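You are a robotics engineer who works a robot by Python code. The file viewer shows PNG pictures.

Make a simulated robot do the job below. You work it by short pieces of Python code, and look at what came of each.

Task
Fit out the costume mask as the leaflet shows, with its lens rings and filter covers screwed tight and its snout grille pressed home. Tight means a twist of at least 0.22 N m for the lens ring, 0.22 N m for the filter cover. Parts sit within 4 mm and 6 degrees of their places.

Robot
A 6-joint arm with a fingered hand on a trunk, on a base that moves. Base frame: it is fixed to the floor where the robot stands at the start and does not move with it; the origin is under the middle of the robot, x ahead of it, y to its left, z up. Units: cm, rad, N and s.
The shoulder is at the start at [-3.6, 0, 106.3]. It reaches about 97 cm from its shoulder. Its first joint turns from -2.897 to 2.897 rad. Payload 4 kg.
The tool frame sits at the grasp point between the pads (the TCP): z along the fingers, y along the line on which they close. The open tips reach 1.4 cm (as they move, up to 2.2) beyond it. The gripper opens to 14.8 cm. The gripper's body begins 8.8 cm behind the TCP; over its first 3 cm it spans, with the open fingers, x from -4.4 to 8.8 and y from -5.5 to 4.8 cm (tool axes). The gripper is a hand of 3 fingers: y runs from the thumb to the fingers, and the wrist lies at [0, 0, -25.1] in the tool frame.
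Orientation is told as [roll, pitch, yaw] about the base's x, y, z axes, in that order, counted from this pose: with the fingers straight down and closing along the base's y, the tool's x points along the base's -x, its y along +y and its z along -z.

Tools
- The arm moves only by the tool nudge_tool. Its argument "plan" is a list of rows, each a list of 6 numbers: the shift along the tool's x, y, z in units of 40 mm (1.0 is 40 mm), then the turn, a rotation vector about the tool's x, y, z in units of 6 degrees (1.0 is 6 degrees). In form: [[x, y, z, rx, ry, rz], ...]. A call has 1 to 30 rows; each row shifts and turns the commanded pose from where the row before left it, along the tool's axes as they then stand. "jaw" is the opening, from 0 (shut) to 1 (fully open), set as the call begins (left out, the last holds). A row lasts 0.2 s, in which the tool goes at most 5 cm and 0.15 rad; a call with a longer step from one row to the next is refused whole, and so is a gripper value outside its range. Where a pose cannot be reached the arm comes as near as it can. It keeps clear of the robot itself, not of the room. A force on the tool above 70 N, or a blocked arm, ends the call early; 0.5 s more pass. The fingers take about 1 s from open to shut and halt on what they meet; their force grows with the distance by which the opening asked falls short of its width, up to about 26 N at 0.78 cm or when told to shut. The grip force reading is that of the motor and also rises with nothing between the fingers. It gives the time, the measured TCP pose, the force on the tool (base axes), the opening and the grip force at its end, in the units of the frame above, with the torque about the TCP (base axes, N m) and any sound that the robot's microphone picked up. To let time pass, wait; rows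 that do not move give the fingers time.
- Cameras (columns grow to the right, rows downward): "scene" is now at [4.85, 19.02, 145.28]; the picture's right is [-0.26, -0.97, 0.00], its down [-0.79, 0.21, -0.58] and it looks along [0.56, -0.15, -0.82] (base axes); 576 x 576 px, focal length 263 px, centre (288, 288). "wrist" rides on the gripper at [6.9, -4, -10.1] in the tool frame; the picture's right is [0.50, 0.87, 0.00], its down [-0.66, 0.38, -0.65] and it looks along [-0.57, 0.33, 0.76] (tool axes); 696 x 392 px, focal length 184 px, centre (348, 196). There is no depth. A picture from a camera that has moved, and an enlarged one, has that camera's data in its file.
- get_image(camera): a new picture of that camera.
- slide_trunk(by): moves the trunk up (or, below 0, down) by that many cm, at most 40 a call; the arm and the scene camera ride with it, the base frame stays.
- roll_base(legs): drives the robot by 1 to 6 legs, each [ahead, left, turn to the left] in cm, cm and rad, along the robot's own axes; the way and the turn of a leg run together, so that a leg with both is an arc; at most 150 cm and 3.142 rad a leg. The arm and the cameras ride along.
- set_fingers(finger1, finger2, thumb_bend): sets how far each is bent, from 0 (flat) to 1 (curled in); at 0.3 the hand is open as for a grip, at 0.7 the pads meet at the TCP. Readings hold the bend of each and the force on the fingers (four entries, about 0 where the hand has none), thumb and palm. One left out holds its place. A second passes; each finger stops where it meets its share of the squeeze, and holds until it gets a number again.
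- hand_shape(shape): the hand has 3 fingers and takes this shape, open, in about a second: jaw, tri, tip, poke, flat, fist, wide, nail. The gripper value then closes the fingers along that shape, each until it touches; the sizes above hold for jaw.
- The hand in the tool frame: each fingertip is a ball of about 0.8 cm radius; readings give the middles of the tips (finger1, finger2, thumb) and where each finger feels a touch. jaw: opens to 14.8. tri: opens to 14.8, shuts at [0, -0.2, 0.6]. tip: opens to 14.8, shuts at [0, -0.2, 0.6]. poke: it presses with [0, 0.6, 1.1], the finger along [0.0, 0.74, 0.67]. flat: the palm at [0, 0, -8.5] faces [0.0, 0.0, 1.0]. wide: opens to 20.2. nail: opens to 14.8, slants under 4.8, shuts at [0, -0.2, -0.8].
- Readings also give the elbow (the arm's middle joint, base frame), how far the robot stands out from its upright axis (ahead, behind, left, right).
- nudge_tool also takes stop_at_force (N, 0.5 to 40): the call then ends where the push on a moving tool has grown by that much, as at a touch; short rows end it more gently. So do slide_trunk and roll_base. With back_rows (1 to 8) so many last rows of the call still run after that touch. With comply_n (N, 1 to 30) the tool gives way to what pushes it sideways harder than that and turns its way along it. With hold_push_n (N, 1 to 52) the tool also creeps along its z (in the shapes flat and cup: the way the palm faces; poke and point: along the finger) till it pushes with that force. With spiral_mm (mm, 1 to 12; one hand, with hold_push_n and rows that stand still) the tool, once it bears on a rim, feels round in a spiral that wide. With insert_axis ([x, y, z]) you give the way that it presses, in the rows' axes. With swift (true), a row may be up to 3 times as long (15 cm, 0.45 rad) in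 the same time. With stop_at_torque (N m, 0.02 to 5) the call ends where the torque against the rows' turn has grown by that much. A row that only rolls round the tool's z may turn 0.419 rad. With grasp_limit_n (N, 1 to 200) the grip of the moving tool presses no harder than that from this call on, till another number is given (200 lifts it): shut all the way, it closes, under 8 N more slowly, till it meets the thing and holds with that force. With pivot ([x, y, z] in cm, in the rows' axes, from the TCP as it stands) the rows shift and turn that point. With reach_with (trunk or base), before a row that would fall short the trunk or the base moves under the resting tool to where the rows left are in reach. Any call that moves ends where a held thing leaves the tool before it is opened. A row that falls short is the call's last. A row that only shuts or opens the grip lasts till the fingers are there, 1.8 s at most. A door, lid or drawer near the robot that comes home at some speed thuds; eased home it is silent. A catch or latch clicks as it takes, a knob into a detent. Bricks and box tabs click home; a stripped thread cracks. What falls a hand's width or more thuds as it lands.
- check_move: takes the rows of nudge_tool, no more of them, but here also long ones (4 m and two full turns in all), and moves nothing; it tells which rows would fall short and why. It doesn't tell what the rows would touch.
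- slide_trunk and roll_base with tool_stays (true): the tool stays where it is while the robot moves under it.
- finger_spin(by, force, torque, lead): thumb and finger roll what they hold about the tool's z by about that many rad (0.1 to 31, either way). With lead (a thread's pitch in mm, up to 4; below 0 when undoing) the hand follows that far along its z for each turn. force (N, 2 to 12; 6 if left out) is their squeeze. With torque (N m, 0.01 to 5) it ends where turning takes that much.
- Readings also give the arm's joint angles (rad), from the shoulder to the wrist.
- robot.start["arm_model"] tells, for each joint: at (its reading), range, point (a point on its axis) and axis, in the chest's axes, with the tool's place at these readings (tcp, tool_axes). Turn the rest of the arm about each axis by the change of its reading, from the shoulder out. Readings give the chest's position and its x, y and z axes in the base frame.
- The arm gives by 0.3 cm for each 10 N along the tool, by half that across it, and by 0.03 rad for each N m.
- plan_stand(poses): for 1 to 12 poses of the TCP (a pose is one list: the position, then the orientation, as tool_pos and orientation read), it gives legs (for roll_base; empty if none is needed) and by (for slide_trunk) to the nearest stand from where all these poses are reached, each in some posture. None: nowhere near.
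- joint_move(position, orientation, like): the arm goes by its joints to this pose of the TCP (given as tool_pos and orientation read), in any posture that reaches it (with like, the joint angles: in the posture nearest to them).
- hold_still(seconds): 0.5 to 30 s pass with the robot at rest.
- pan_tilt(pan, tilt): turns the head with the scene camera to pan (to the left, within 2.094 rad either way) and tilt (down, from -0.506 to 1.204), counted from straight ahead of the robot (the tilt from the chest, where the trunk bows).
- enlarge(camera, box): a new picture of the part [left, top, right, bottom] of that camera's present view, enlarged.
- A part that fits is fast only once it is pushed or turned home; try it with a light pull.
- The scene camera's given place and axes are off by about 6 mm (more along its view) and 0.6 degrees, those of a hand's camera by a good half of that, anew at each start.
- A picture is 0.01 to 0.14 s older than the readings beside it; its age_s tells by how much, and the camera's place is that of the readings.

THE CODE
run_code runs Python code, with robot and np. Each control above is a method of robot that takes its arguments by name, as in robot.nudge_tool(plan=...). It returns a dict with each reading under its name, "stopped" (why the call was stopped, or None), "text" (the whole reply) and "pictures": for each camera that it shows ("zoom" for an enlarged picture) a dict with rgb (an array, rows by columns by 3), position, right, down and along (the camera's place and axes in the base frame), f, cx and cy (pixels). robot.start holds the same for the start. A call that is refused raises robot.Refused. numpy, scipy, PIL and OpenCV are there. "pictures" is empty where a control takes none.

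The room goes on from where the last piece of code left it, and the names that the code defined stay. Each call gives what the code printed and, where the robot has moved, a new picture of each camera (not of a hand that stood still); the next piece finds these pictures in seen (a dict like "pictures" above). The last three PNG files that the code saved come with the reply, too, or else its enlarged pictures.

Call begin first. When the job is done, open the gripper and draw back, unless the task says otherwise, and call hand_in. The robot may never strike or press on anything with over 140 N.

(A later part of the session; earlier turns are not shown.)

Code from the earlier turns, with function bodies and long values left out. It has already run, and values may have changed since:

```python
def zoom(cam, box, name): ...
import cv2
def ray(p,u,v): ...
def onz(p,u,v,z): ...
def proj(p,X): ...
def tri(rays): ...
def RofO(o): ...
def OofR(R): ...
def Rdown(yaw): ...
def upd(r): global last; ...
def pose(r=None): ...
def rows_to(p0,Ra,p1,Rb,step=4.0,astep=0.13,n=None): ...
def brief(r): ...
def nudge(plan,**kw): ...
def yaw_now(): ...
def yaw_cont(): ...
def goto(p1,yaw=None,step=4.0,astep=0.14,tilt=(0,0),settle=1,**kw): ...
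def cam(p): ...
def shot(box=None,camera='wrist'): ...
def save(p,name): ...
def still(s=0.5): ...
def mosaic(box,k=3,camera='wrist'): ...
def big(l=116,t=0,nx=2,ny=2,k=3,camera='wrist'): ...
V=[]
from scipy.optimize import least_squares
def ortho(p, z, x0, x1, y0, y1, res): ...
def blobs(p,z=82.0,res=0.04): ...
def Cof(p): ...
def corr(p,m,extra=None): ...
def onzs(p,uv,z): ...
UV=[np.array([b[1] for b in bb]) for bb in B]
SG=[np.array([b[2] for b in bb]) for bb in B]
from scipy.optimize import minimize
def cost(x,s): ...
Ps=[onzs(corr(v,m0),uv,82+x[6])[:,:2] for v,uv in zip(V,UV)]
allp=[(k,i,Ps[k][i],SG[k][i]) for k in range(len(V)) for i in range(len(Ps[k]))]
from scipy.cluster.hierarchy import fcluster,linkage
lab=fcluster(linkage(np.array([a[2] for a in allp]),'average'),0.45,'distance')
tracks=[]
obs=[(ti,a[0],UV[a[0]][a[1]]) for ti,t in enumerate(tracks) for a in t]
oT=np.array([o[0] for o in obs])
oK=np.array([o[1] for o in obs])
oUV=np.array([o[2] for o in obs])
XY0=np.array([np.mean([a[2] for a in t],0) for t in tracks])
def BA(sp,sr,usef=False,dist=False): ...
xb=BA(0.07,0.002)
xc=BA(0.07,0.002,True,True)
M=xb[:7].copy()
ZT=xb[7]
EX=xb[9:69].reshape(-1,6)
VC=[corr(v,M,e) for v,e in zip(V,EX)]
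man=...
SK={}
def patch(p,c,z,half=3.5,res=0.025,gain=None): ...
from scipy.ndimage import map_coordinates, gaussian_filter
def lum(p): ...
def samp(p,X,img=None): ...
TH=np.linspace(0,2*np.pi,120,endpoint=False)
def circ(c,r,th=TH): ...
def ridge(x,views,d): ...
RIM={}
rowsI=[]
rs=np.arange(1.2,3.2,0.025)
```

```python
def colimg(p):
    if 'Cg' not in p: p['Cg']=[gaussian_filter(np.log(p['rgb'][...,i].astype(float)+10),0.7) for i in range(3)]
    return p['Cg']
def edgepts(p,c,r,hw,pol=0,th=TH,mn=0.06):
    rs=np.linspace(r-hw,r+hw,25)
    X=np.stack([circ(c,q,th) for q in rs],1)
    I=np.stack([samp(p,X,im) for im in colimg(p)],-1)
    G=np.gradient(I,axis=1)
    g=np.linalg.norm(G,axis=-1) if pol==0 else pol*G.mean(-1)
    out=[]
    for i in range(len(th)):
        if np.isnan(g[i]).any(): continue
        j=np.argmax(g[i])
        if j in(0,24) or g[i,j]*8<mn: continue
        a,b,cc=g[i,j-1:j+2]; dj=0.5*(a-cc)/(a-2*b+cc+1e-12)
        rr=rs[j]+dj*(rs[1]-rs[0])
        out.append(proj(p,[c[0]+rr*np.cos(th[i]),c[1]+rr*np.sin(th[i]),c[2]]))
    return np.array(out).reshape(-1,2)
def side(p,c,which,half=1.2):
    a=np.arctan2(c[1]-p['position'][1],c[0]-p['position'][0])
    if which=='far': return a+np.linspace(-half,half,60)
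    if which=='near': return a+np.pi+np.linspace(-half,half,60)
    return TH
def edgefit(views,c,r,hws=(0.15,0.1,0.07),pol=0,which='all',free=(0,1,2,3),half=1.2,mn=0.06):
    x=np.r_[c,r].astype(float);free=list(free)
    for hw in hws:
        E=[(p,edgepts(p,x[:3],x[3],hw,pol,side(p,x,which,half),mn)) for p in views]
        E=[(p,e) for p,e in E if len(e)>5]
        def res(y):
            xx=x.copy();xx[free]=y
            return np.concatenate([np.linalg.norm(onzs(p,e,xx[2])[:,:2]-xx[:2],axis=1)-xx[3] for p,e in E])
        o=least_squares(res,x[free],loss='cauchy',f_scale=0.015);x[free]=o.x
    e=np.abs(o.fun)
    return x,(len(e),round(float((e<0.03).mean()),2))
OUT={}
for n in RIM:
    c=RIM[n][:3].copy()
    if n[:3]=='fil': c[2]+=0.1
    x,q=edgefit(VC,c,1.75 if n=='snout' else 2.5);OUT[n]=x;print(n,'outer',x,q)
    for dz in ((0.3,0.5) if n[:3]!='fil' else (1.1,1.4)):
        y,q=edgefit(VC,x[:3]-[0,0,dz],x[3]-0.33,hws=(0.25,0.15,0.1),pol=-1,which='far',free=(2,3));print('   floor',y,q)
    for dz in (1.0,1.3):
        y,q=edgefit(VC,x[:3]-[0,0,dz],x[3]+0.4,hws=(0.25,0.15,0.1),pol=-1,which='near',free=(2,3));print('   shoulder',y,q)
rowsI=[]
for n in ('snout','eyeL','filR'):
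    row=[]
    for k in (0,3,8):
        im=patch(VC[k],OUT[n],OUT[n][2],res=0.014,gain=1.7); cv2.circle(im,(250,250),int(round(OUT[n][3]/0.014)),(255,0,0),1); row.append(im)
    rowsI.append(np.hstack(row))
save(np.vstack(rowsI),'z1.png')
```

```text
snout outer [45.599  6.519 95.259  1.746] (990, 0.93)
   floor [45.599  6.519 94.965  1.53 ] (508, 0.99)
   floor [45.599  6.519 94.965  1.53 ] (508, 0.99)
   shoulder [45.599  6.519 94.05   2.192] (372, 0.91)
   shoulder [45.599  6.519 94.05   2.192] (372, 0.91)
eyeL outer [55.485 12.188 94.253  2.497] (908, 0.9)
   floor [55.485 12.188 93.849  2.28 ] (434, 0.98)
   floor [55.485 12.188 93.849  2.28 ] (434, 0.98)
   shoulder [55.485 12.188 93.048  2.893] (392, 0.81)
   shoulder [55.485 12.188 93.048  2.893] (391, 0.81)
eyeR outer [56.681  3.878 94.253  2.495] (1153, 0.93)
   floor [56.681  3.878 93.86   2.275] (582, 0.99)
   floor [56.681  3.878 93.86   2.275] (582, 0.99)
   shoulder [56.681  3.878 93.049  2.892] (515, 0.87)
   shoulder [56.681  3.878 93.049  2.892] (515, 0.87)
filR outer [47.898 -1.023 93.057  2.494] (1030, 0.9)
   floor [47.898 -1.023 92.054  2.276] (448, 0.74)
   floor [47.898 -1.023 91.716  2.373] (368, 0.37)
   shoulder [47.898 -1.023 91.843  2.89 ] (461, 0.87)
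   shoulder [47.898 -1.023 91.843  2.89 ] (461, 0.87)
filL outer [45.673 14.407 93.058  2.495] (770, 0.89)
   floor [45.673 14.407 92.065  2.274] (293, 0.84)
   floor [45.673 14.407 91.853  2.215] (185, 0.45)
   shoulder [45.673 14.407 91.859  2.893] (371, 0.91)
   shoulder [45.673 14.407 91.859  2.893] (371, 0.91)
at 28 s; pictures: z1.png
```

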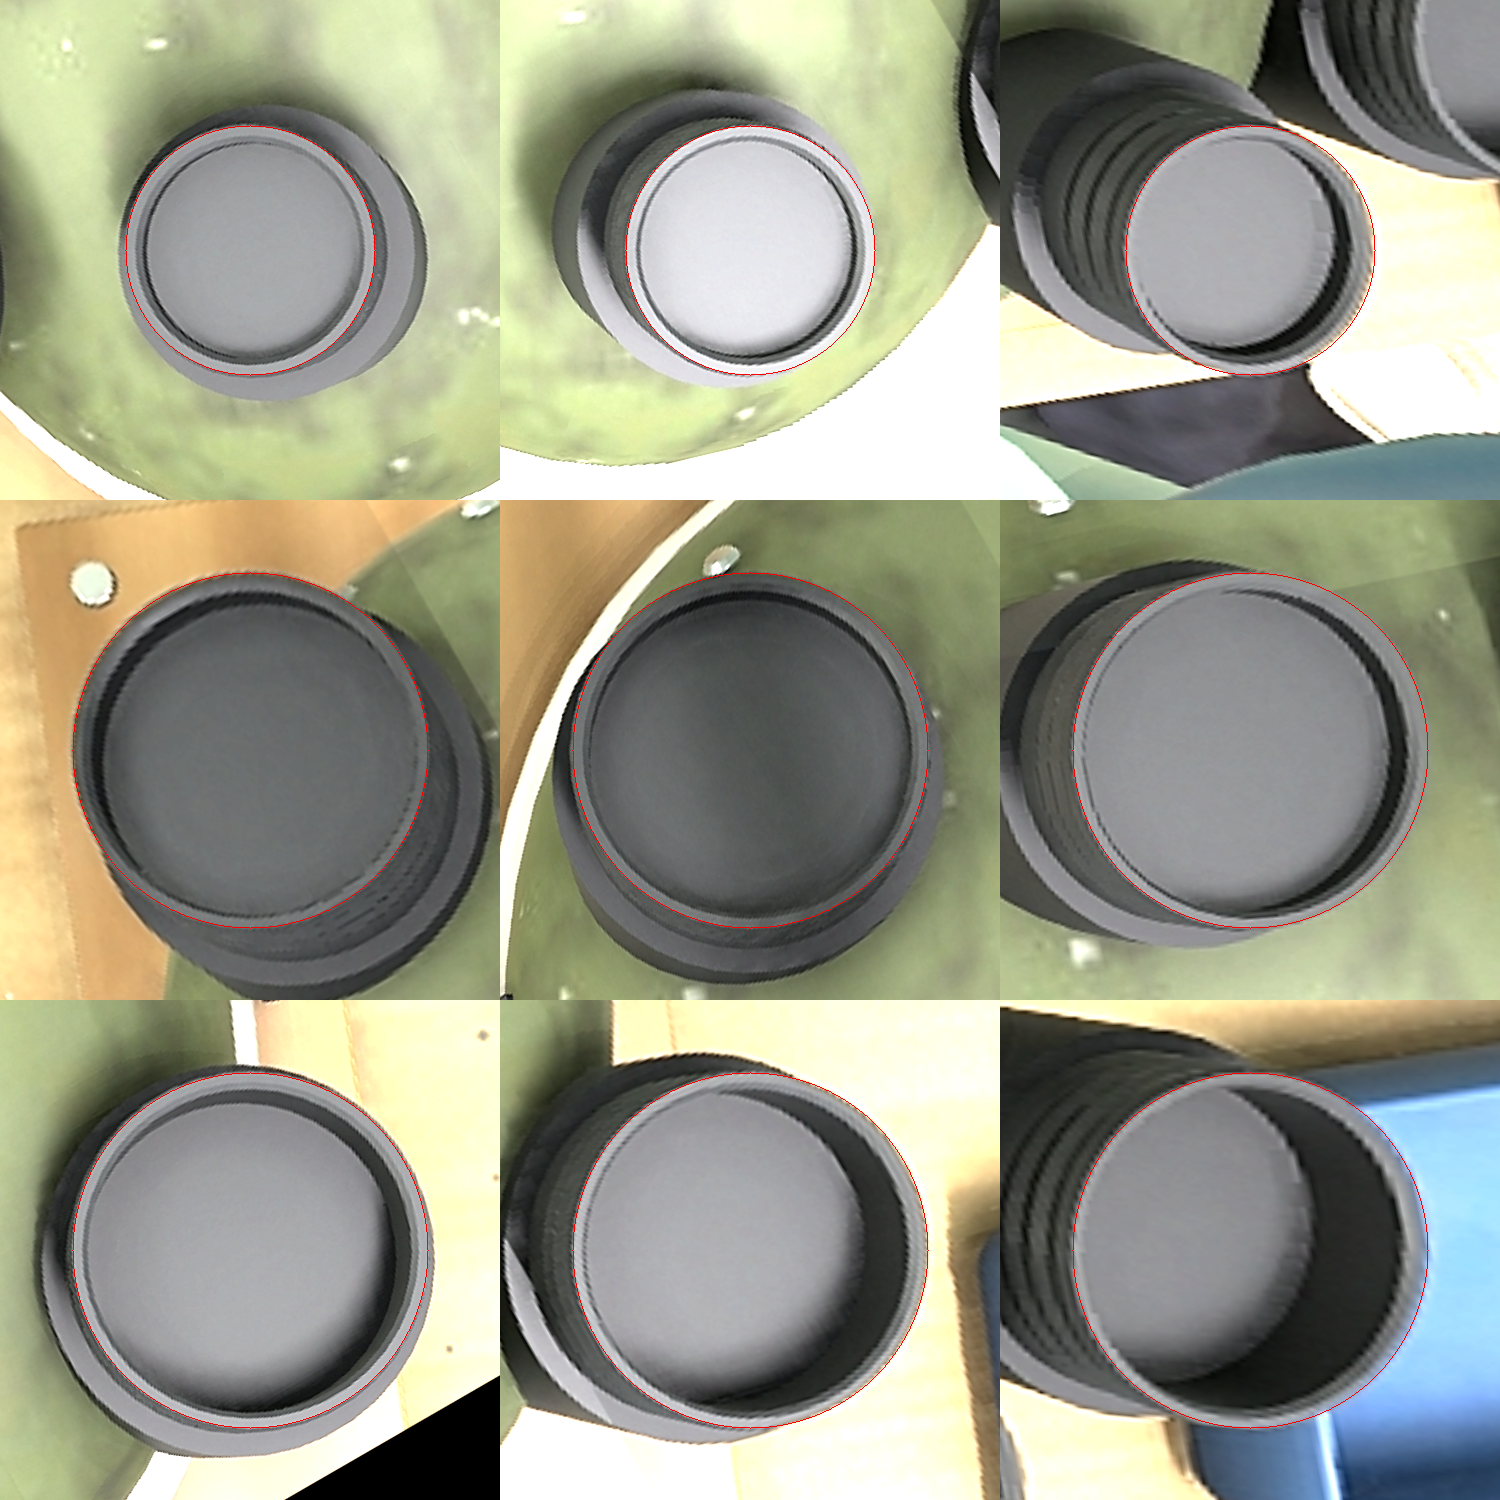

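```python
poses=[([62,-15,99],-0.52),([70,-8,99],-0.52),([68,-12,99],0.7),([68,-10,99],-2.1),([64,-12,99],-3.3)]
for pp,yw in poses:
    r=goto(pp,yw); r=still(); v=big(); V.append(v); print(pp,yw,r['tool_pos'],r['orientation'],r['force'],r['joint angles'])
goto([58,0,104],-1.5)
save(V[10],'z1.png');save(V[11],'z2.png');save(V[13],'z3.png')
goto([56,26,104],-0.52)
poses=[([47,32,99],-0.52),([62,32,99],-0.52),([63,27,99],0.6),([62,28,99],-2.1),([48,30,99],-2.1),([54,32,99],-3.6)]
for pp,yw in poses:
    r=goto(pp,yw); r=still(); v=big(); V.append(v); print(pp,yw,r['tool_pos'],r['orientation'],r['force'],r['joint angles'])
```

```text
[62, -15, 99] -0.52 [62.23, -15.18, 98.97] [-0.002, -0.005, -0.521] [-1.2, -1.2, -0.8] [0.426, 0.243, 0.0, 1.733, 0.082, 1.004, -1.517]
[70, -8, 99] -0.52 [70.0, -7.83, 98.92] [0.004, 0.005, -0.521] [-0.5, -0.1, 0.2] [0.234, 0.367, 0.0, 1.517, 0.051, 1.093, -1.306]
[68, -12, 99] 0.7 [68.0, -12.19, 98.95] [0.0, 0.001, 0.7] [-0.3, 0.6, 0.0] [0.323, 0.347, 0.0, 1.552, 0.063, 1.079, -2.623]
[68, -10, 99] -2.1 [67.98, -9.83, 99.13] [0.001, -0.001, -2.095] [-0.3, 0.4, 0.4] [0.283, 0.328, 0.0, 1.578, 0.054, 1.068, 0.22]
[64, -12, 99] -3.3 [64.02, -12.2, 98.82] [-0.001, 0.003, 2.979] [0.0, -0.1, 0.5] [0.354, 0.255, 0.0, 1.709, 0.073, 1.014, 1.342]
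[47, 32, 99] -0.52 [46.96, 32.03, 99.22] [0.006, 0.0, -0.518] [0.4, -0.2, 0.2] [-0.806, 0.084, 0.0, 2.012, -0.154, 0.925, -0.166]
[62, 32, 99] -0.52 [62.11, 31.8, 98.85] [0.003, -0.002, -0.518] [0.0, 0.0, 0.2] [-0.588, 0.353, 0.0, 1.576, -0.108, 1.068, -0.422]
[63, 27, 99] 0.6 [63.04, 27.1, 98.88] [0.0, 0.004, 0.599] [-0.1, -0.3, 0.2] [-0.499, 0.311, 0.0, 1.632, -0.094, 1.052, -1.632]
[62, 28, 99] -2.1 [61.92, 28.1, 99.3] [-0.001, -0.004, -2.096] [0.5, -0.4, 0.3] [-0.527, 0.297, 0.0, 1.648, -0.099, 1.052, 1.093]
[48, 30, 99] -2.1 [48.17, 29.97, 98.87] [0.0, 0.0, -2.106] [0.0, -0.1, -0.1] [-0.749, 0.073, 0.0, 2.032, -0.148, 0.915, 1.365]
[54, 32, 99] -3.6 [53.96, 31.99, 99.05] [-0.003, -0.001, 2.686] [0.3, 0.0, 0.6] [-0.693, 0.197, 0.0, 1.834, -0.129, 0.976, 2.78]
at 63 s; pictures: scene, wrist, z1.png, z2.png, z3.png
```

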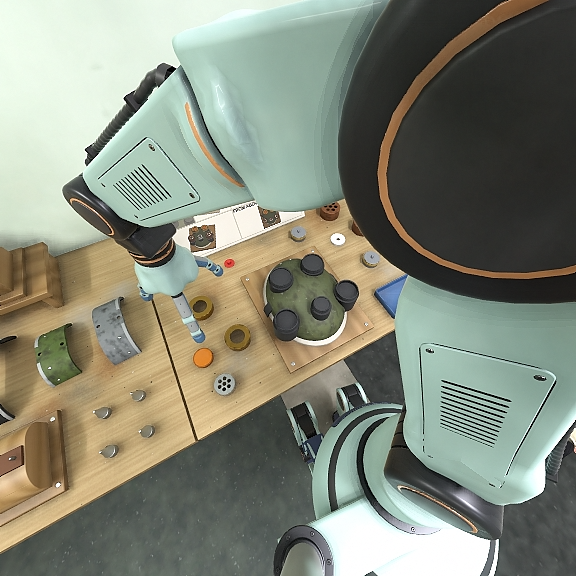

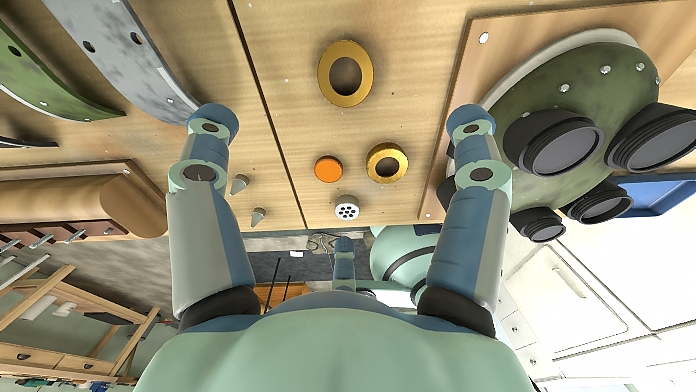

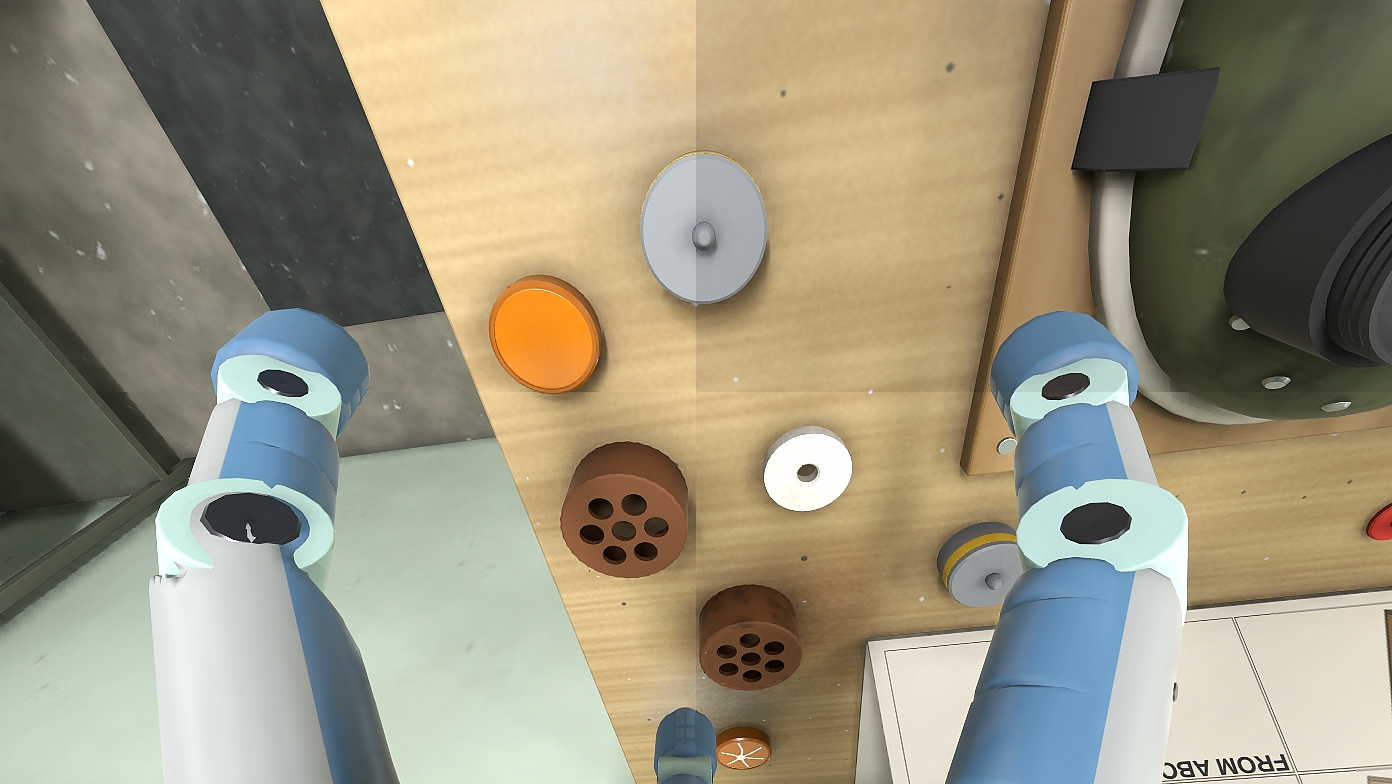

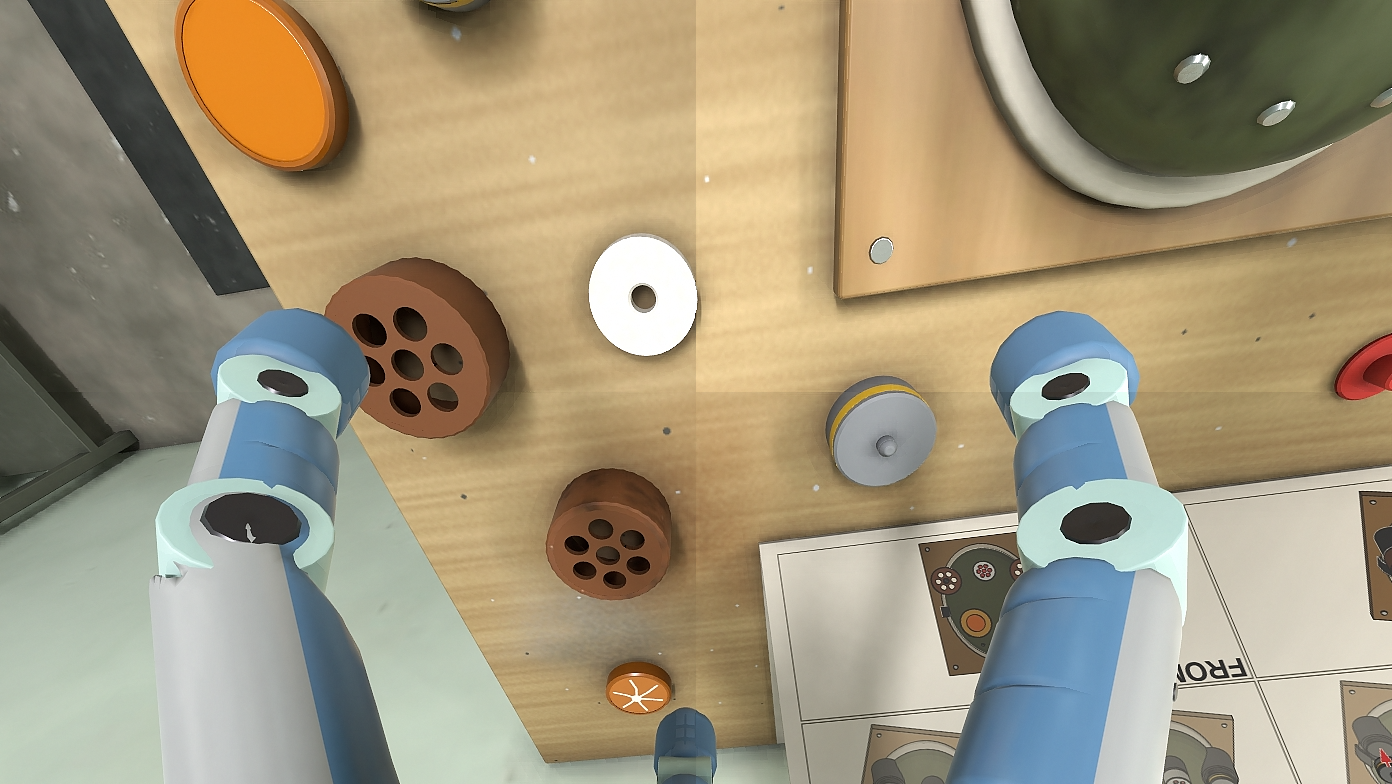

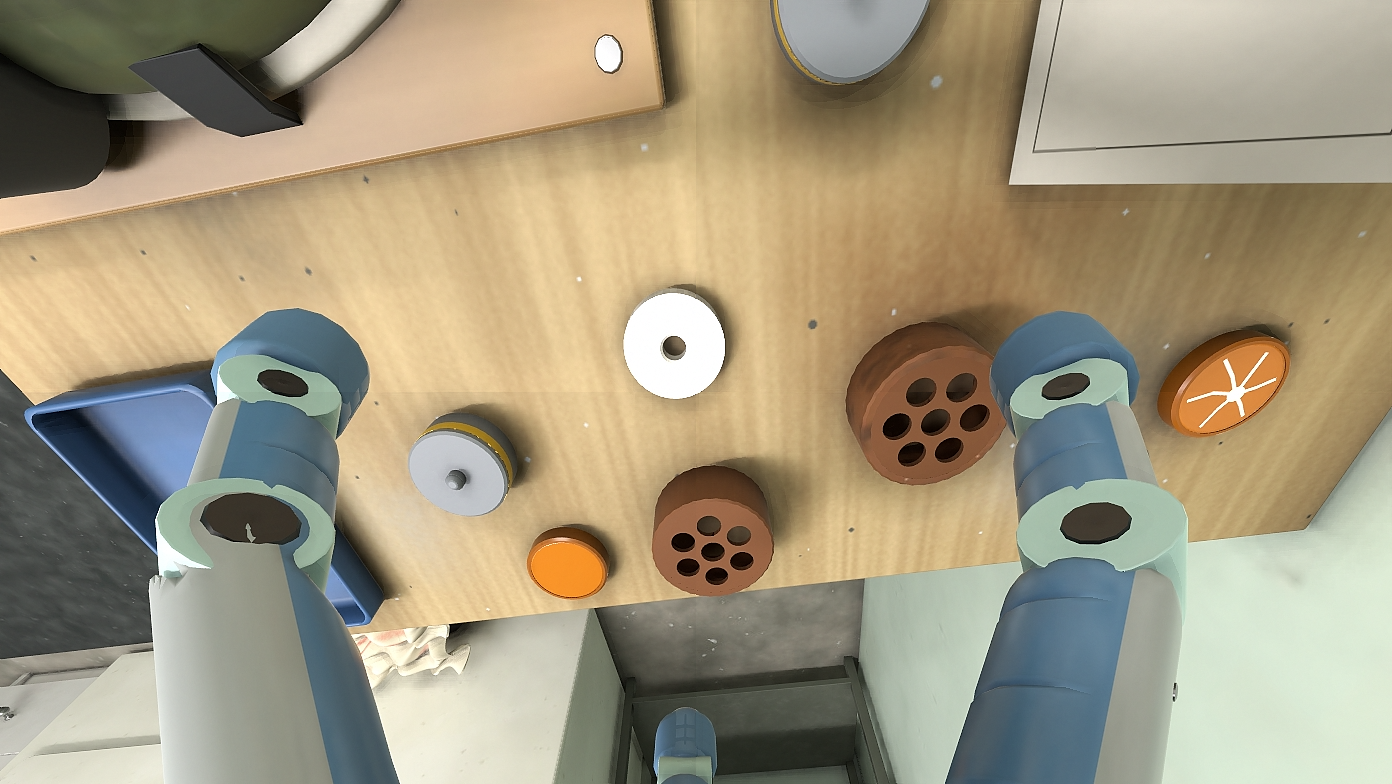

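```python
def blobs(p,z=None,res=0.04,box=(32,92,-26,44)):
    z=ZT if z is None else z
    x0,x1,y0,y1=box
    im,uv=ortho(p,z,x0,x1,y0,y1,res)
    g=im.astype(np.float32)[...,:3]
    L=np.log(g.mean(-1)+5)
    dog=cv2.GaussianBlur(L,(0,0),1.8)-cv2.GaussianBlur(L,(0,0),6)
    bg=cv2.medianBlur(im,21).astype(np.float32)
    wood=(bg[...,0]>bg[...,1]*1.05)&(bg[...,0]<bg[...,1]*1.3)&(bg[...,1]>bg[...,2]*1.15)&(bg[...,1]<bg[...,2]*1.9)&(bg[...,0]>110)
    wood=cv2.erode(wood.astype(np.uint8),np.ones((17,17),np.uint8))>0
    out=[]
    for sgn,th in((-1,0.07),(1,0.045)):
        d=dog*sgn
        mx=cv2.dilate(d,np.ones((15,15),np.uint8))
        for i,j in zip(*np.nonzero((d==mx)&(d>th)&wood)):
            if i<8 or j<8 or i>d.shape[0]-9 or j>d.shape[1]-9: continue
            w=np.clip(d[i-6:i+7,j-6:j+7]-d[i,j]*0.5,0,None)
            if w[0].max()>0 or w[-1].max()>0 or w[:,0].max()>0 or w[:,-1].max()>0: continue
            ii,jj=np.mgrid[i-6:i+7,j-6:j+7]
            ci,cj=(w*ii).sum()/w.sum(),(w*jj).sum()/w.sum()
            X=np.array([x1-ci*res,y1-cj*res,z])
            out.append((X,proj(p,X),sgn))
    return out,im
B=[blobs(corr(v,M))[0] for v in V]
UV=[np.array([b[1] for b in bb]) for bb in B];SG=[np.array([b[2] for b in bb]) for bb in B];Ps=[np.array([b[0][:2] for b in bb]) for bb in B]
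allp=[(k,i,Ps[k][i],SG[k][i]) for k in range(len(V)) for i in range(len(Ps[k]))]
lab=fcluster(linkage(np.array([np.r_[a[2],a[3]] for a in allp]),'average'),0.4,'distance')
tracks=[]
for l in set(lab):
    t=[allp[i] for i in np.nonzero(lab==l)[0]]
    ks=[a[0] for a in t]; t=[a for a in t if ks.count(a[0])==1]
    if len(t)>=3: tracks.append(t)
obs=[(ti,a[0],UV[a[0]][a[1]]) for ti,t in enumerate(tracks) for a in t]
oT=np.array([o[0] for o in obs]);oK=np.array([o[1] for o in obs]);oUV=np.array([o[2] for o in obs])
XY0=np.array([np.mean([a[2] for a in t],0) for t in tracks]);print(len(tracks),len(obs),np.bincount(oK))
xb=BA(0.06,0.0013);nV=len(V)
M=xb[:7].copy();ZT=xb[7];EX=xb[9:9+6*nV].reshape(-1,6);MAP=np.c_[xb[9+6*nV:].reshape(-1,2),np.full(len(tracks),ZT)];MAPS=np.array([t[0][3] for t in tracks])
print(EX*[1,1,1,1000,1000,1000])
VC=[corr(v,M,e) for v,e in zip(V,EX)]
for n in OUT:
    x,q=edgefit(VC[:10],OUT[n][:3],OUT[n][3]);OUT[n]=x;print(n,x,q)
save(VC[15],'z1.png');save(VC[16],'z2.png');save(VC[18],'z3.png')
```

```text
66 503 [36 38 35 28 17 14 19 12 31 30 23 23 27 24 18 29 17 22 21 21 18]
sp 0.06 m [ 0.226 -0.05  -0.061] [-1.767  5.487 -0.242  0.   ] z 84.44904700534354 k1 -6.1055066481233945e-09 med err 0.07543213390053528 cost 64.40859770739678
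[[-0.018  0.009 -0.052 -0.1    0.596  2.065]
 [ 0.033  0.045  0.07   1.183 -2.223  0.071]
 [ 0.028 -0.046 -0.039  0.098 -0.082 -0.373]
 [ 0.004 -0.118  0.047 -0.623 -0.387 -0.102]
 [-0.032  0.066  0.077 -0.278  0.39  -1.026]
 [-0.003  0.044  0.092  0.233 -0.358  0.434]
 [-0.01   0.073 -0.038 -0.344  0.527  0.964]
 [-0.099  0.005 -0.054 -0.049  0.477  1.093]
 [-0.036  0.001 -0.079 -0.099  0.537 -1.397]
 [ 0.032 -0.023 -0.01   0.886  0.53   0.688]
 [-0.013  0.074  0.025  0.128 -0.505 -0.698]
 [ 0.002  0.027 -0.018 -1.617 -0.067  0.4  ]
 [-0.009 -0.098 -0.036 -1.087  0.877  0.51 ]
 [ 0.001  0.029  0.032 -0.291 -0.552 -0.555]
 [ 0.054 -0.108  0.057 -0.464  0.106  0.083]
 [-0.01   0.046  0.028 -1.052  1.119 -1.763]
 [-0.095  0.053  0.008  0.566  0.133 -1.161]
 [ 0.026 -0.029 -0.072 -0.58   2.061 -0.001]
 [ 0.058 -0.023  0.009 -0.007 -0.474  0.709]
 [-0.005 -0.122 -0.113 -0.549  0.587  0.031]
 [ 0.038 -0.043  0.042 -0.27   0.231 -0.028]]
snout [45.594  6.536 95.254  1.747] (994, 0.93)
eyeL [55.483 12.213 94.248  2.498] (909, 0.89)
eyeR [56.684  3.901 94.249  2.496] (1154, 0.92)
filR [47.899 -1.007 93.053  2.495] (1027, 0.9)
filL [45.664 14.429 93.051  2.496] (768, 0.88)
at 63 s; pictures: z1.png, z2.png, z3.png
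```

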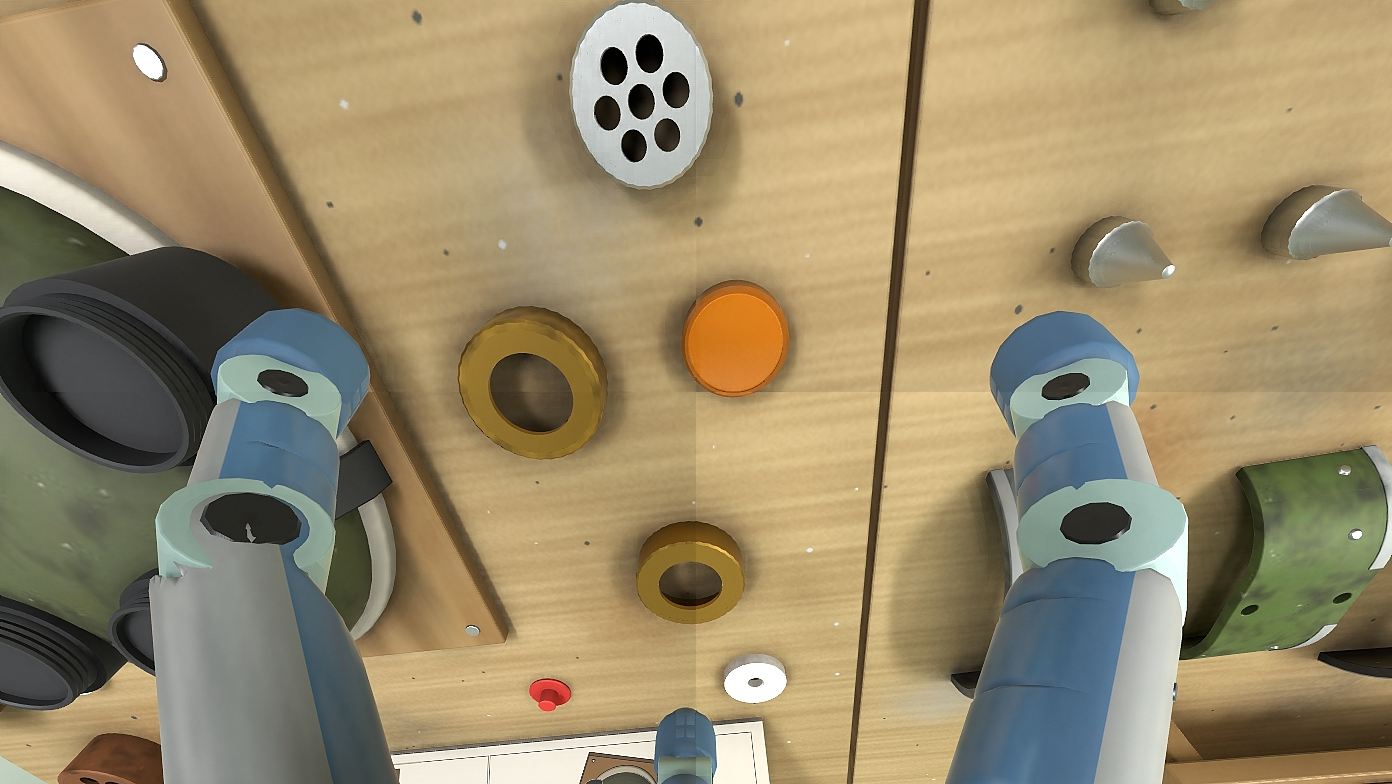

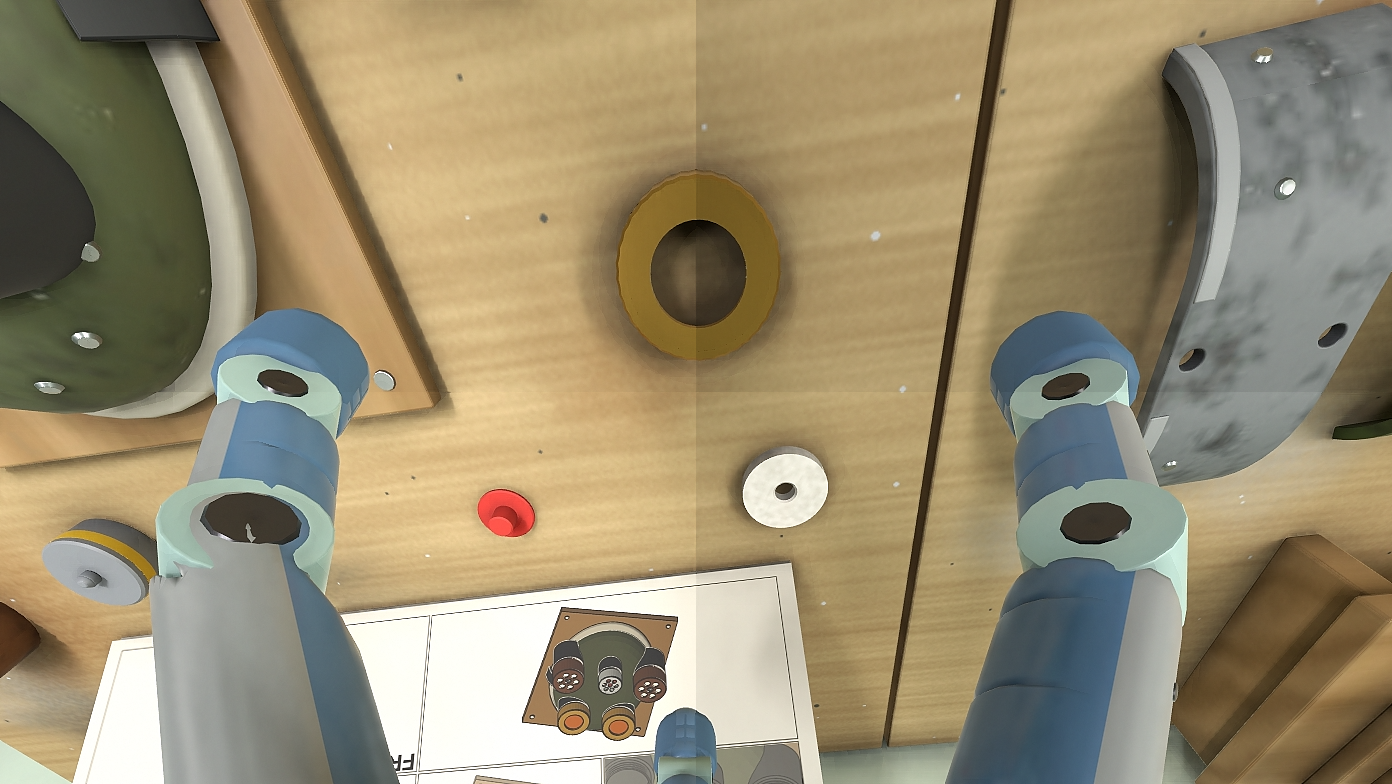

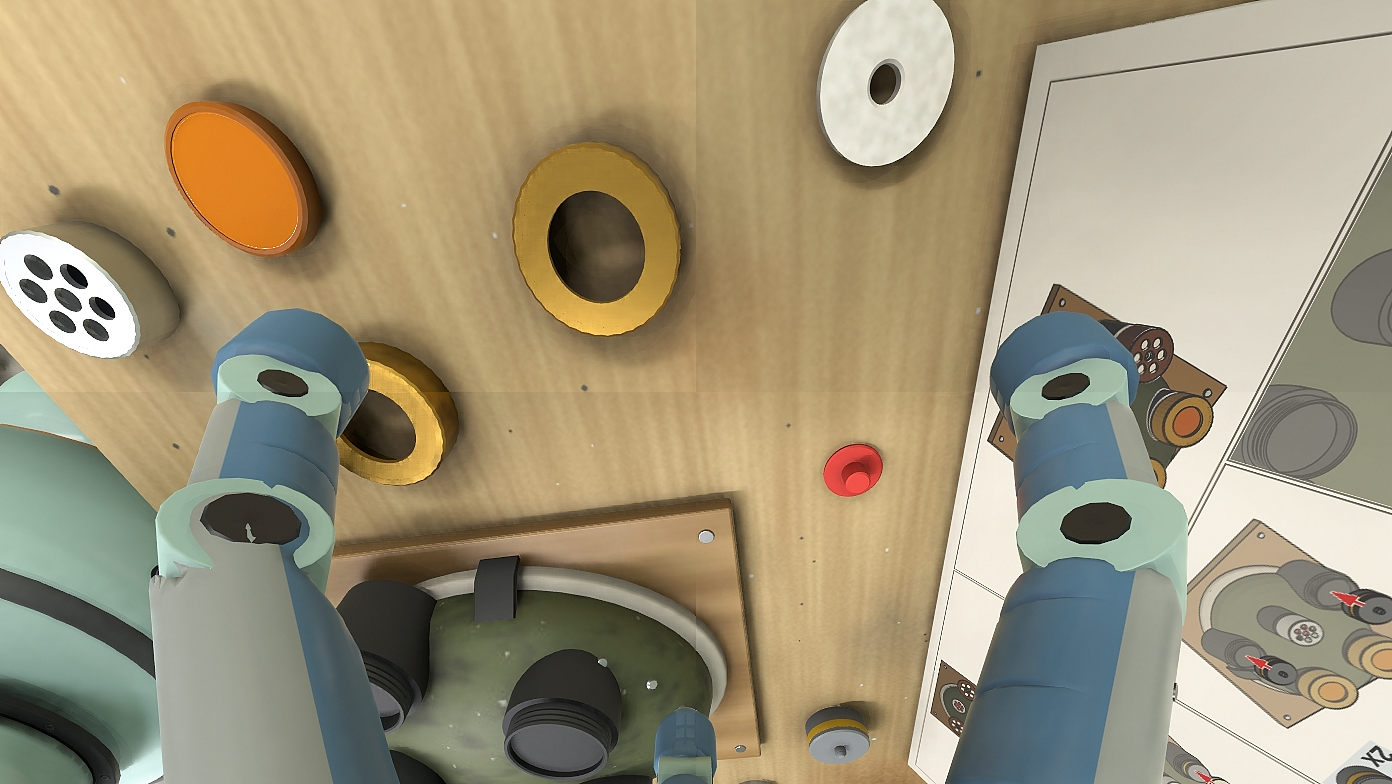

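```python
man={'lensL':({15:(736,343),18:(235,180)},2.15),'ring2':({15:(530,392)},2.9),'ring1':({16:(698,270),18:(596,245),15:(690,584)},2.9),'grille':({15:(641,101),18:(68,299)},2.15),
'padL':({16:(785,491),18:(884,82)},2.0),'valve':({16:(503,523),18:(858,481)},0.5),
'lensR':({10:(543,339),13:(568,568)},2.15),'cart2':({10:(703,230),13:(458,474)},2.15),'cart1':({11:(883,438),16:(95,572)},2.15),'padR':({10:(807,472),11:(643,297),13:(674,347)},2.0),
'cov2':({10:(623,530),11:(405,364),13:(712,551)},2.9),'cov1':({10:(750,658),11:(608,555),13:(935,422)},2.9)}
PT={}
for n,(d,r0) in man.items():
    if len(d)>1: X,e=tri([ray(VC[k],*uv) for k,uv in d.items()])
    else:
        k=list(d)[0];X=onz(VC[k],*d[k],86.4)
    vs=[v for v in VC if np.linalg.norm(v['position'][:2]-X[:2])<17]
    x,q=edgefit(vs,X,r0,hws=(0.3,0.2,0.12,0.08),which='far',half=1.7)
    PT[n]=x;print(n,X,'->',x,'h',round(x[2]-ZT,2),q,len(vs))
def bestviews(c,n=3):
    sc=[]
    for k,v in enumerate(VC):
        uv=proj(v,c[:3]); ok=(380<uv[0]<990 and 60<uv[1]<660) or (100<uv[0]<1290 and 60<uv[1]<230)
        if ok and (c[:3]-v['position'])@v['along']>0: sc.append((np.linalg.norm(v['position']-c[:3]),k))
    return [k for _,k in sorted(sc)][:n]
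cells=[]
for n,x in PT.items():
    ks=bestviews(x,6); ks=[ks[0],ks[len(ks)//2],ks[-1]]
    row=[]
    for k in ks:
        im=patch(VC[k],x,x[2],half=4,res=0.03)[:266,:266].copy(); cv2.circle(im,(133,133),int(round(x[3]/0.03)),(0,0,255),1); row.append(im)
    cells.append(np.hstack(row))
save(np.vstack([np.hstack(cells[i:i+2]) for i in range(0,12,2)]),'z1.png')
```

```text
lensL [46.26  34.134 85.468] -> [46.241 34.004 85.145  2.174] h 0.7 (208, 0.6) 6
ring2 [48.    25.505 86.4  ] -> [48.145 25.523 86.324  2.933] h 1.88 (341, 0.64) 10
ring1 [58.65  32.273 86.175] -> [58.732 32.28  86.274  2.949] h 1.83 (278, 0.59) 6
grille [38.847 30.677 86.649] -> [38.874 30.67  86.711  2.091] h 2.26 (113, 0.96) 4
padL [68.388 36.713 85.114] -> [68.42  36.682 85.245  2.104] h 0.8 (106, 1.0) 3
valve [70.24  22.359 85.413] -> [70.137 22.424 85.82   0.564] h 1.37 (172, 0.92) 6
lensR [ 61.338 -21.122  85.252] -> [ 61.299 -21.053  85.238   2.13 ] h 0.79 (164, 0.52) 5
cart2 [ 57.385 -14.671  86.282] -> [ 57.486 -14.646  86.637   2.081] h 2.19 (265, 0.89) 7
cart1 [72.71   0.827 86.396] -> [72.834  0.895 86.481  2.206] h 2.03 (70, 0.86) 4
padR [67.475 -9.442 85.017] -> [67.502 -9.434 85.252  2.103] h 0.8 (360, 0.99) 6
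cov2 [ 69.195 -18.274  87.54 ] -> [ 69.228 -18.219  87.521   2.979] h 3.07 (272, 0.86) 5
cov1 [ 78.236 -11.613  87.501] -> [ 78.213 -11.584  87.523   2.977] h 3.07 (161, 0.86) 4
at 63 s; pictures: z1.png
```

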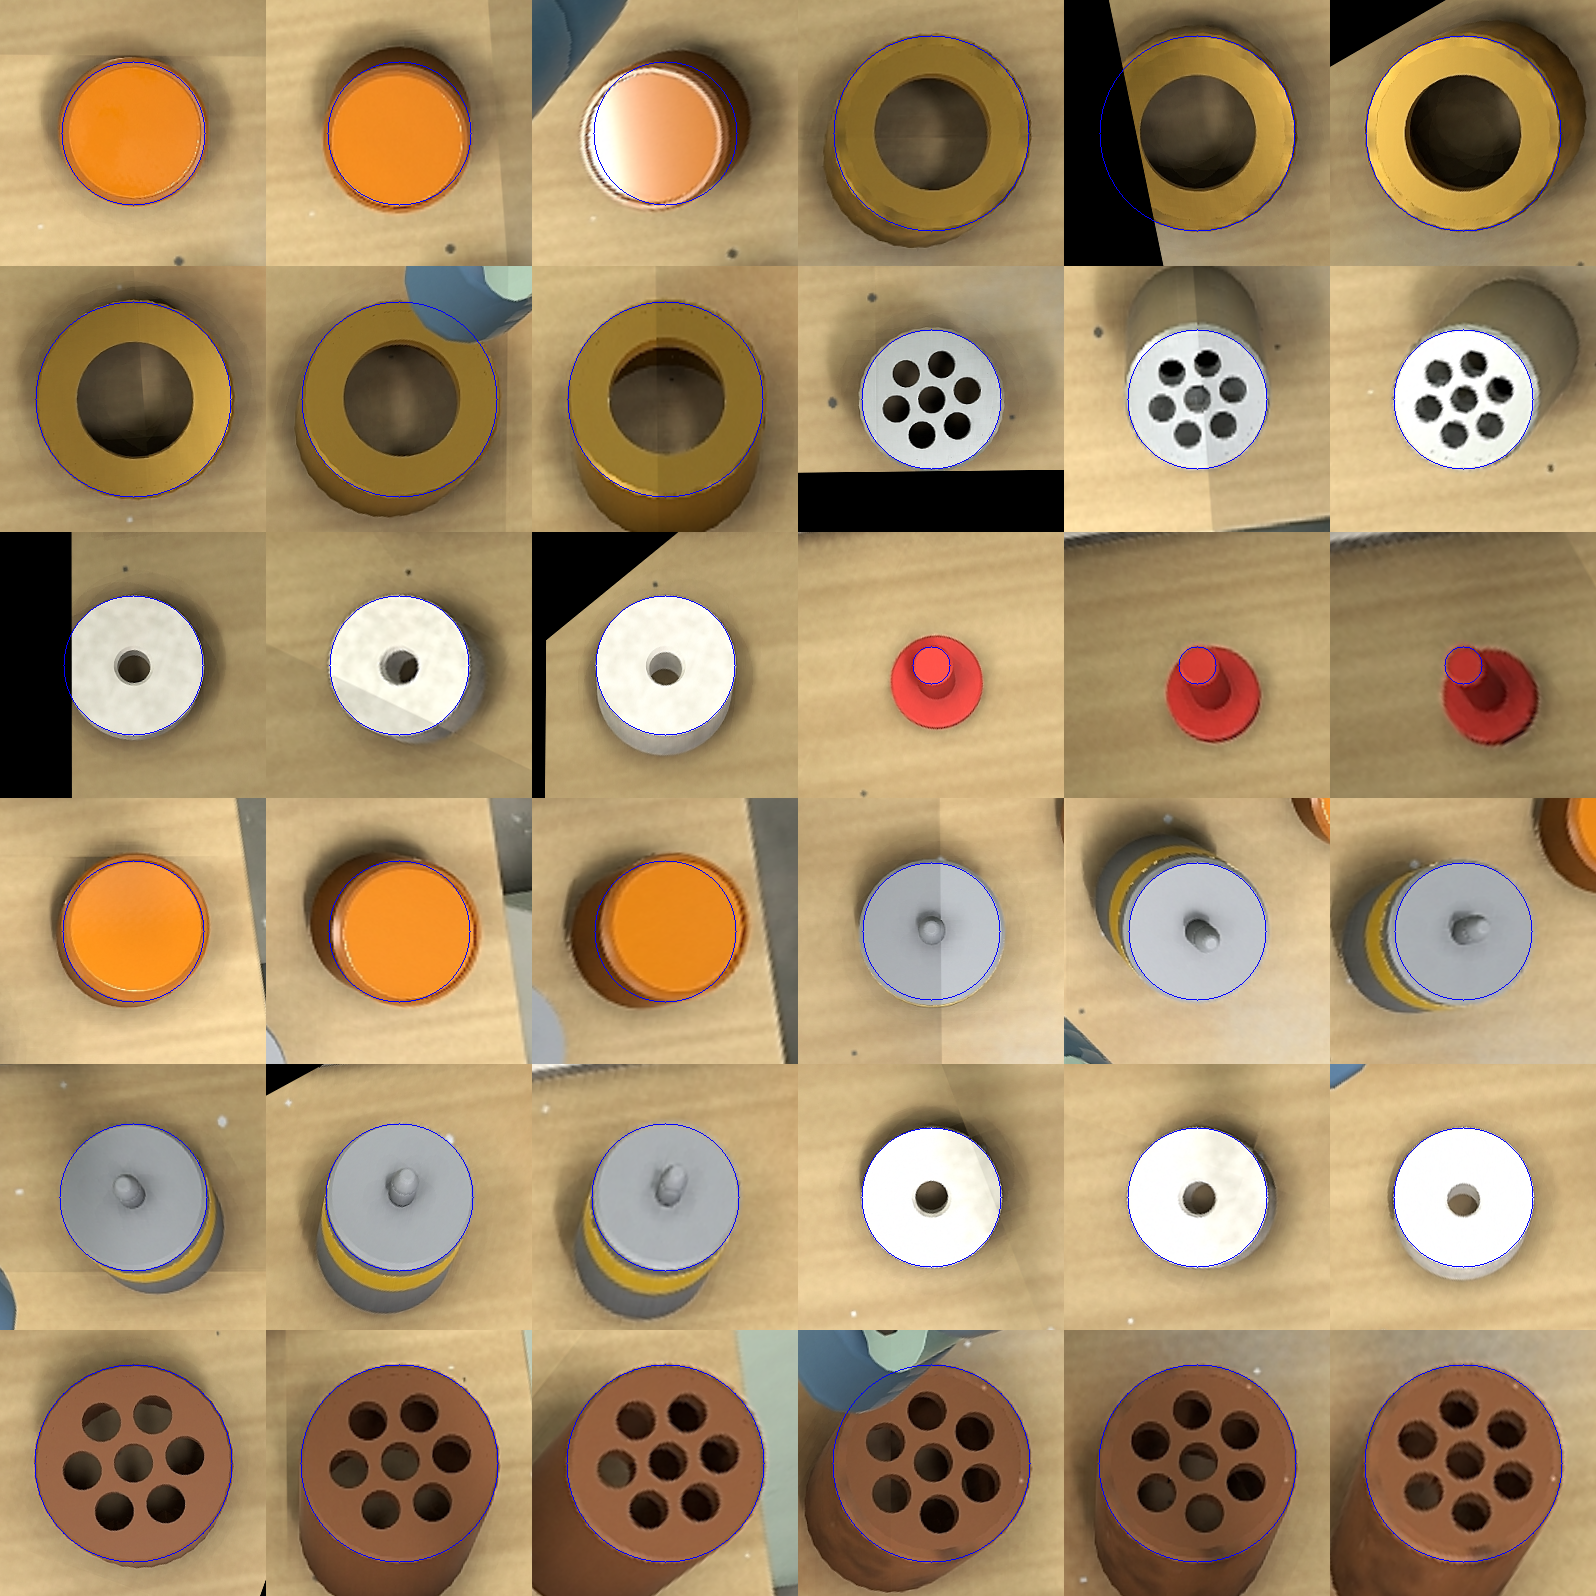

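```python
def near(X,d=17): return [v for v in VC if np.linalg.norm(v['position'][:2]-X[:2])<d]
for n in ('lensL','lensR'):
    for h,r0 in ((1.0,2.0),(1.1,2.0),(0.9,2.2),(1.0,2.2)):
        x,q=edgefit(near(PT[n]),np.r_[PT[n][:2],ZT+h],r0,hws=(0.12,0.08,0.06),which='far',half=1.7);print(n,x,round(x[2]-ZT,2),q)
    x,q=edgefit(near(PT[n]),np.r_[PT[n][:2],ZT],2.2,hws=(0.2,0.12,0.08),which='near',half=1.4,free=(0,1,3));print(n,'base',x,q)
for n in ('cart1','cart2'):
    x,q=edgefit(near(PT[n],22),np.r_[PT[n][:2],ZT+2.2],2.08,hws=(0.15,0.1,0.06),which='far',half=1.7);print(n,x,round(x[2]-ZT,2),q);PT[n]=x
    x,q=edgefit(near(PT[n],22),np.r_[PT[n][:2],ZT],2.2,hws=(0.2,0.12,0.08),which='near',half=1.2,free=(3,));print(n,'base',x,q)
for n in ('ring1','ring2'):
    x,q=edgefit(near(PT[n]),PT[n][:3],1.72,hws=(0.15,0.1,0.06),which='near',half=1.7);print(n,x,round(x[2]-ZT,2),q);PT[n][:3]=x[:3]
    x,q=edgefit(near(PT[n]),np.r_[PT[n][:2],ZT],2.95,hws=(0.2,0.12,0.08),which='near',half=1.2,free=(3,));print(n,'base',x,q)
for n,r0 in (('grille',2.2),('cov1',2.95),('cov2',2.95),('valve',1.45)):
    x,q=edgefit(near(PT[n]),np.r_[PT[n][:2],ZT],r0,hws=(0.2,0.12,0.08),which='near',half=1.2,free=(3,));print(n,'base',x,q)
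x,q=edgefit(near(PT['valve']),np.r_[PT['valve'][:2],ZT+0.2],1.45,hws=(0.2,0.12,0.08),which='far',half=1.7,free=(2,3));print('valve disc',x,q)
x,q=edgefit(near(PT['padR']),PT['padR'][:3],0.5,hws=(0.1,0.08),which='near',half=1.7,free=(3,));print('pad hole',x,q)
```

```text
lensL [46.312 34.035 85.538  1.958] 1.09 (222, 0.72)
lensL [46.312 34.033 85.537  1.96 ] 1.09 (225, 0.68)
lensL [46.3   34.089 85.523  2.147] 1.07 (194, 0.78)
lensL [46.333 34.05  85.529  2.188] 1.08 (223, 0.93)
lensL base [46.315 34.052 84.449  2.166] (231, 0.78)
lensR [ 61.324 -20.935  85.607   1.998] 1.16 (156, 0.71)
lensR [ 61.336 -20.94   85.581   2.012] 1.13 (159, 0.71)
lensR [ 61.307 -21.069  85.218   2.148] 0.77 (146, 0.65)
lensR [ 61.362 -21.083  85.508   2.147] 1.06 (150, 0.89)
lensR base [ 61.347 -21.047  84.449   2.168] (212, 0.75)
cart1 [72.805  0.926 86.59   2.135] 2.14 (176, 0.86)
cart1 base [72.805  0.926 84.449  2.131] (204, 0.58)
cart2 [ 57.483 -14.647  86.631   2.082] 2.18 (305, 0.94)
cart2 base [ 57.483 -14.647  84.449   2.148] (368, 0.74)
ring1 [58.736 32.246 86.376  1.739] 1.93 (300, 0.99)
ring1 base [58.736 32.246 84.449  2.979] (307, 0.78)
ring2 [48.181 25.518 86.38   1.739] 1.93 (398, 0.97)
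ring2 base [48.181 25.518 84.449  2.979] (379, 0.93)
grille base [38.874 30.67  84.449  2.196] (98, 0.69)
cov1 base [ 78.213 -11.584  84.449   2.981] (188, 0.93)
cov2 base [ 69.228 -18.219  84.449   2.979] (293, 0.95)
valve base [70.137 22.424 84.449  1.376] (171, 0.76)
valve disc [70.137 22.424 84.766  1.433] (180, 0.77)
pad hole [67.502 -9.434 85.252  0.509] (358, 0.82)
at 63 s; pictures: none, as the robot has not moved
```

```python
PT['lensL']=np.array([46.32,34.05,ZT+1.1,2.18]);PT['lensR']=np.array([61.35,-21.06,ZT+1.1,2.18]);PT['cart1'][:3]=[72.79,0.92,ZT+2.2]
goto([54,26,105],-2.2)
r=goto([55,-12,105],-1.57)
JT=[]
for j in (0.8,0.6,0.5,0.4,0.3,0.2,0.1,0.0):
    r=nudge([[0]*6]*4,jaw=j); print(j,r['width'],r['bend'],r['fingertips'],r['grip_force'],r['finger forces']); JT.append((j,r['fingertips']))
    if j==0.3:
        a=shot(camera='scene'); uv=proj(a,np.array(r['tool_pos'])+[0,0,5]); save(shot([uv[0]-55,uv[1]-55,uv[0]+55,uv[1]+55],'scene'),'z1.png'); save(big(),'z2.png')
r=nudge([[0]*6]*4,jaw=0.5)
```

```text
0.8 11.53 [0.38, 0.38, 0.39] [[5.68, 3.3, 0.66], [-5.73, 3.25, 0.61], [0.04, -6.73, 0.69]] 0.0 [0.0, 0.0, 0.1, 0.0, 0.0, 0.0]
0.6 8.8 [0.46, 0.46, 0.46] [[4.53, 2.59, 0.53], [-4.55, 2.61, 0.58], [0.03, -5.22, 0.55]] 0.0 [0.1, 0.1, 0.0, 0.0, 0.0, 0.1]
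0.5 7.42 [0.5, 0.5, 0.5] [[3.88, 2.26, 0.54], [-3.9, 2.27, 0.64], [0.03, -4.48, 0.61]] 0.0 [0.1, 0.0, 0.1, 0.1, 0.1, 0.1]
0.4 5.97 [0.54, 0.54, 0.54] [[3.18, 1.79, 0.63], [-3.15, 1.81, 0.61], [0.0, -3.65, 0.49]] 0.0 [0.1, 0.1, 0.1, 0.1, 0.0, 0.0]
0.3 4.38 [0.59, 0.59, 0.58] [[2.54, 1.55, 0.61], [-2.5, 1.57, 0.62], [-0.02, -2.93, 0.61]] 0.1 [0.0, 0.1, 0.0, 0.0, 0.1, 0.0]
0.2 2.88 [0.62, 0.62, 0.62] [[1.9, 1.13, 0.59], [-1.88, 1.04, 0.56], [0.02, -2.28, 0.63]] 0.1 [0.1, 0.0, 0.1, 0.1, 0.0, 0.1]
0.1 1.48 [0.66, 0.66, 0.66] [[1.27, 0.81, 0.62], [-1.37, 0.66, 0.56], [0.02, -1.55, 0.62]] 0.1 [0.0, 0.0, 0.0, 0.0, 0.0, 0.0]
0.0 0.0 [0.71, 0.71, 0.7] [[0.5, 0.31, 0.48], [-0.52, 0.26, 0.49], [-0.09, -0.45, 0.51]] 25.9 [0.1, 0.0, 0.0, 0.1, 0.1, 0.0]
at 83 s; pictures: scene, wrist, z1.png, z2.png
```

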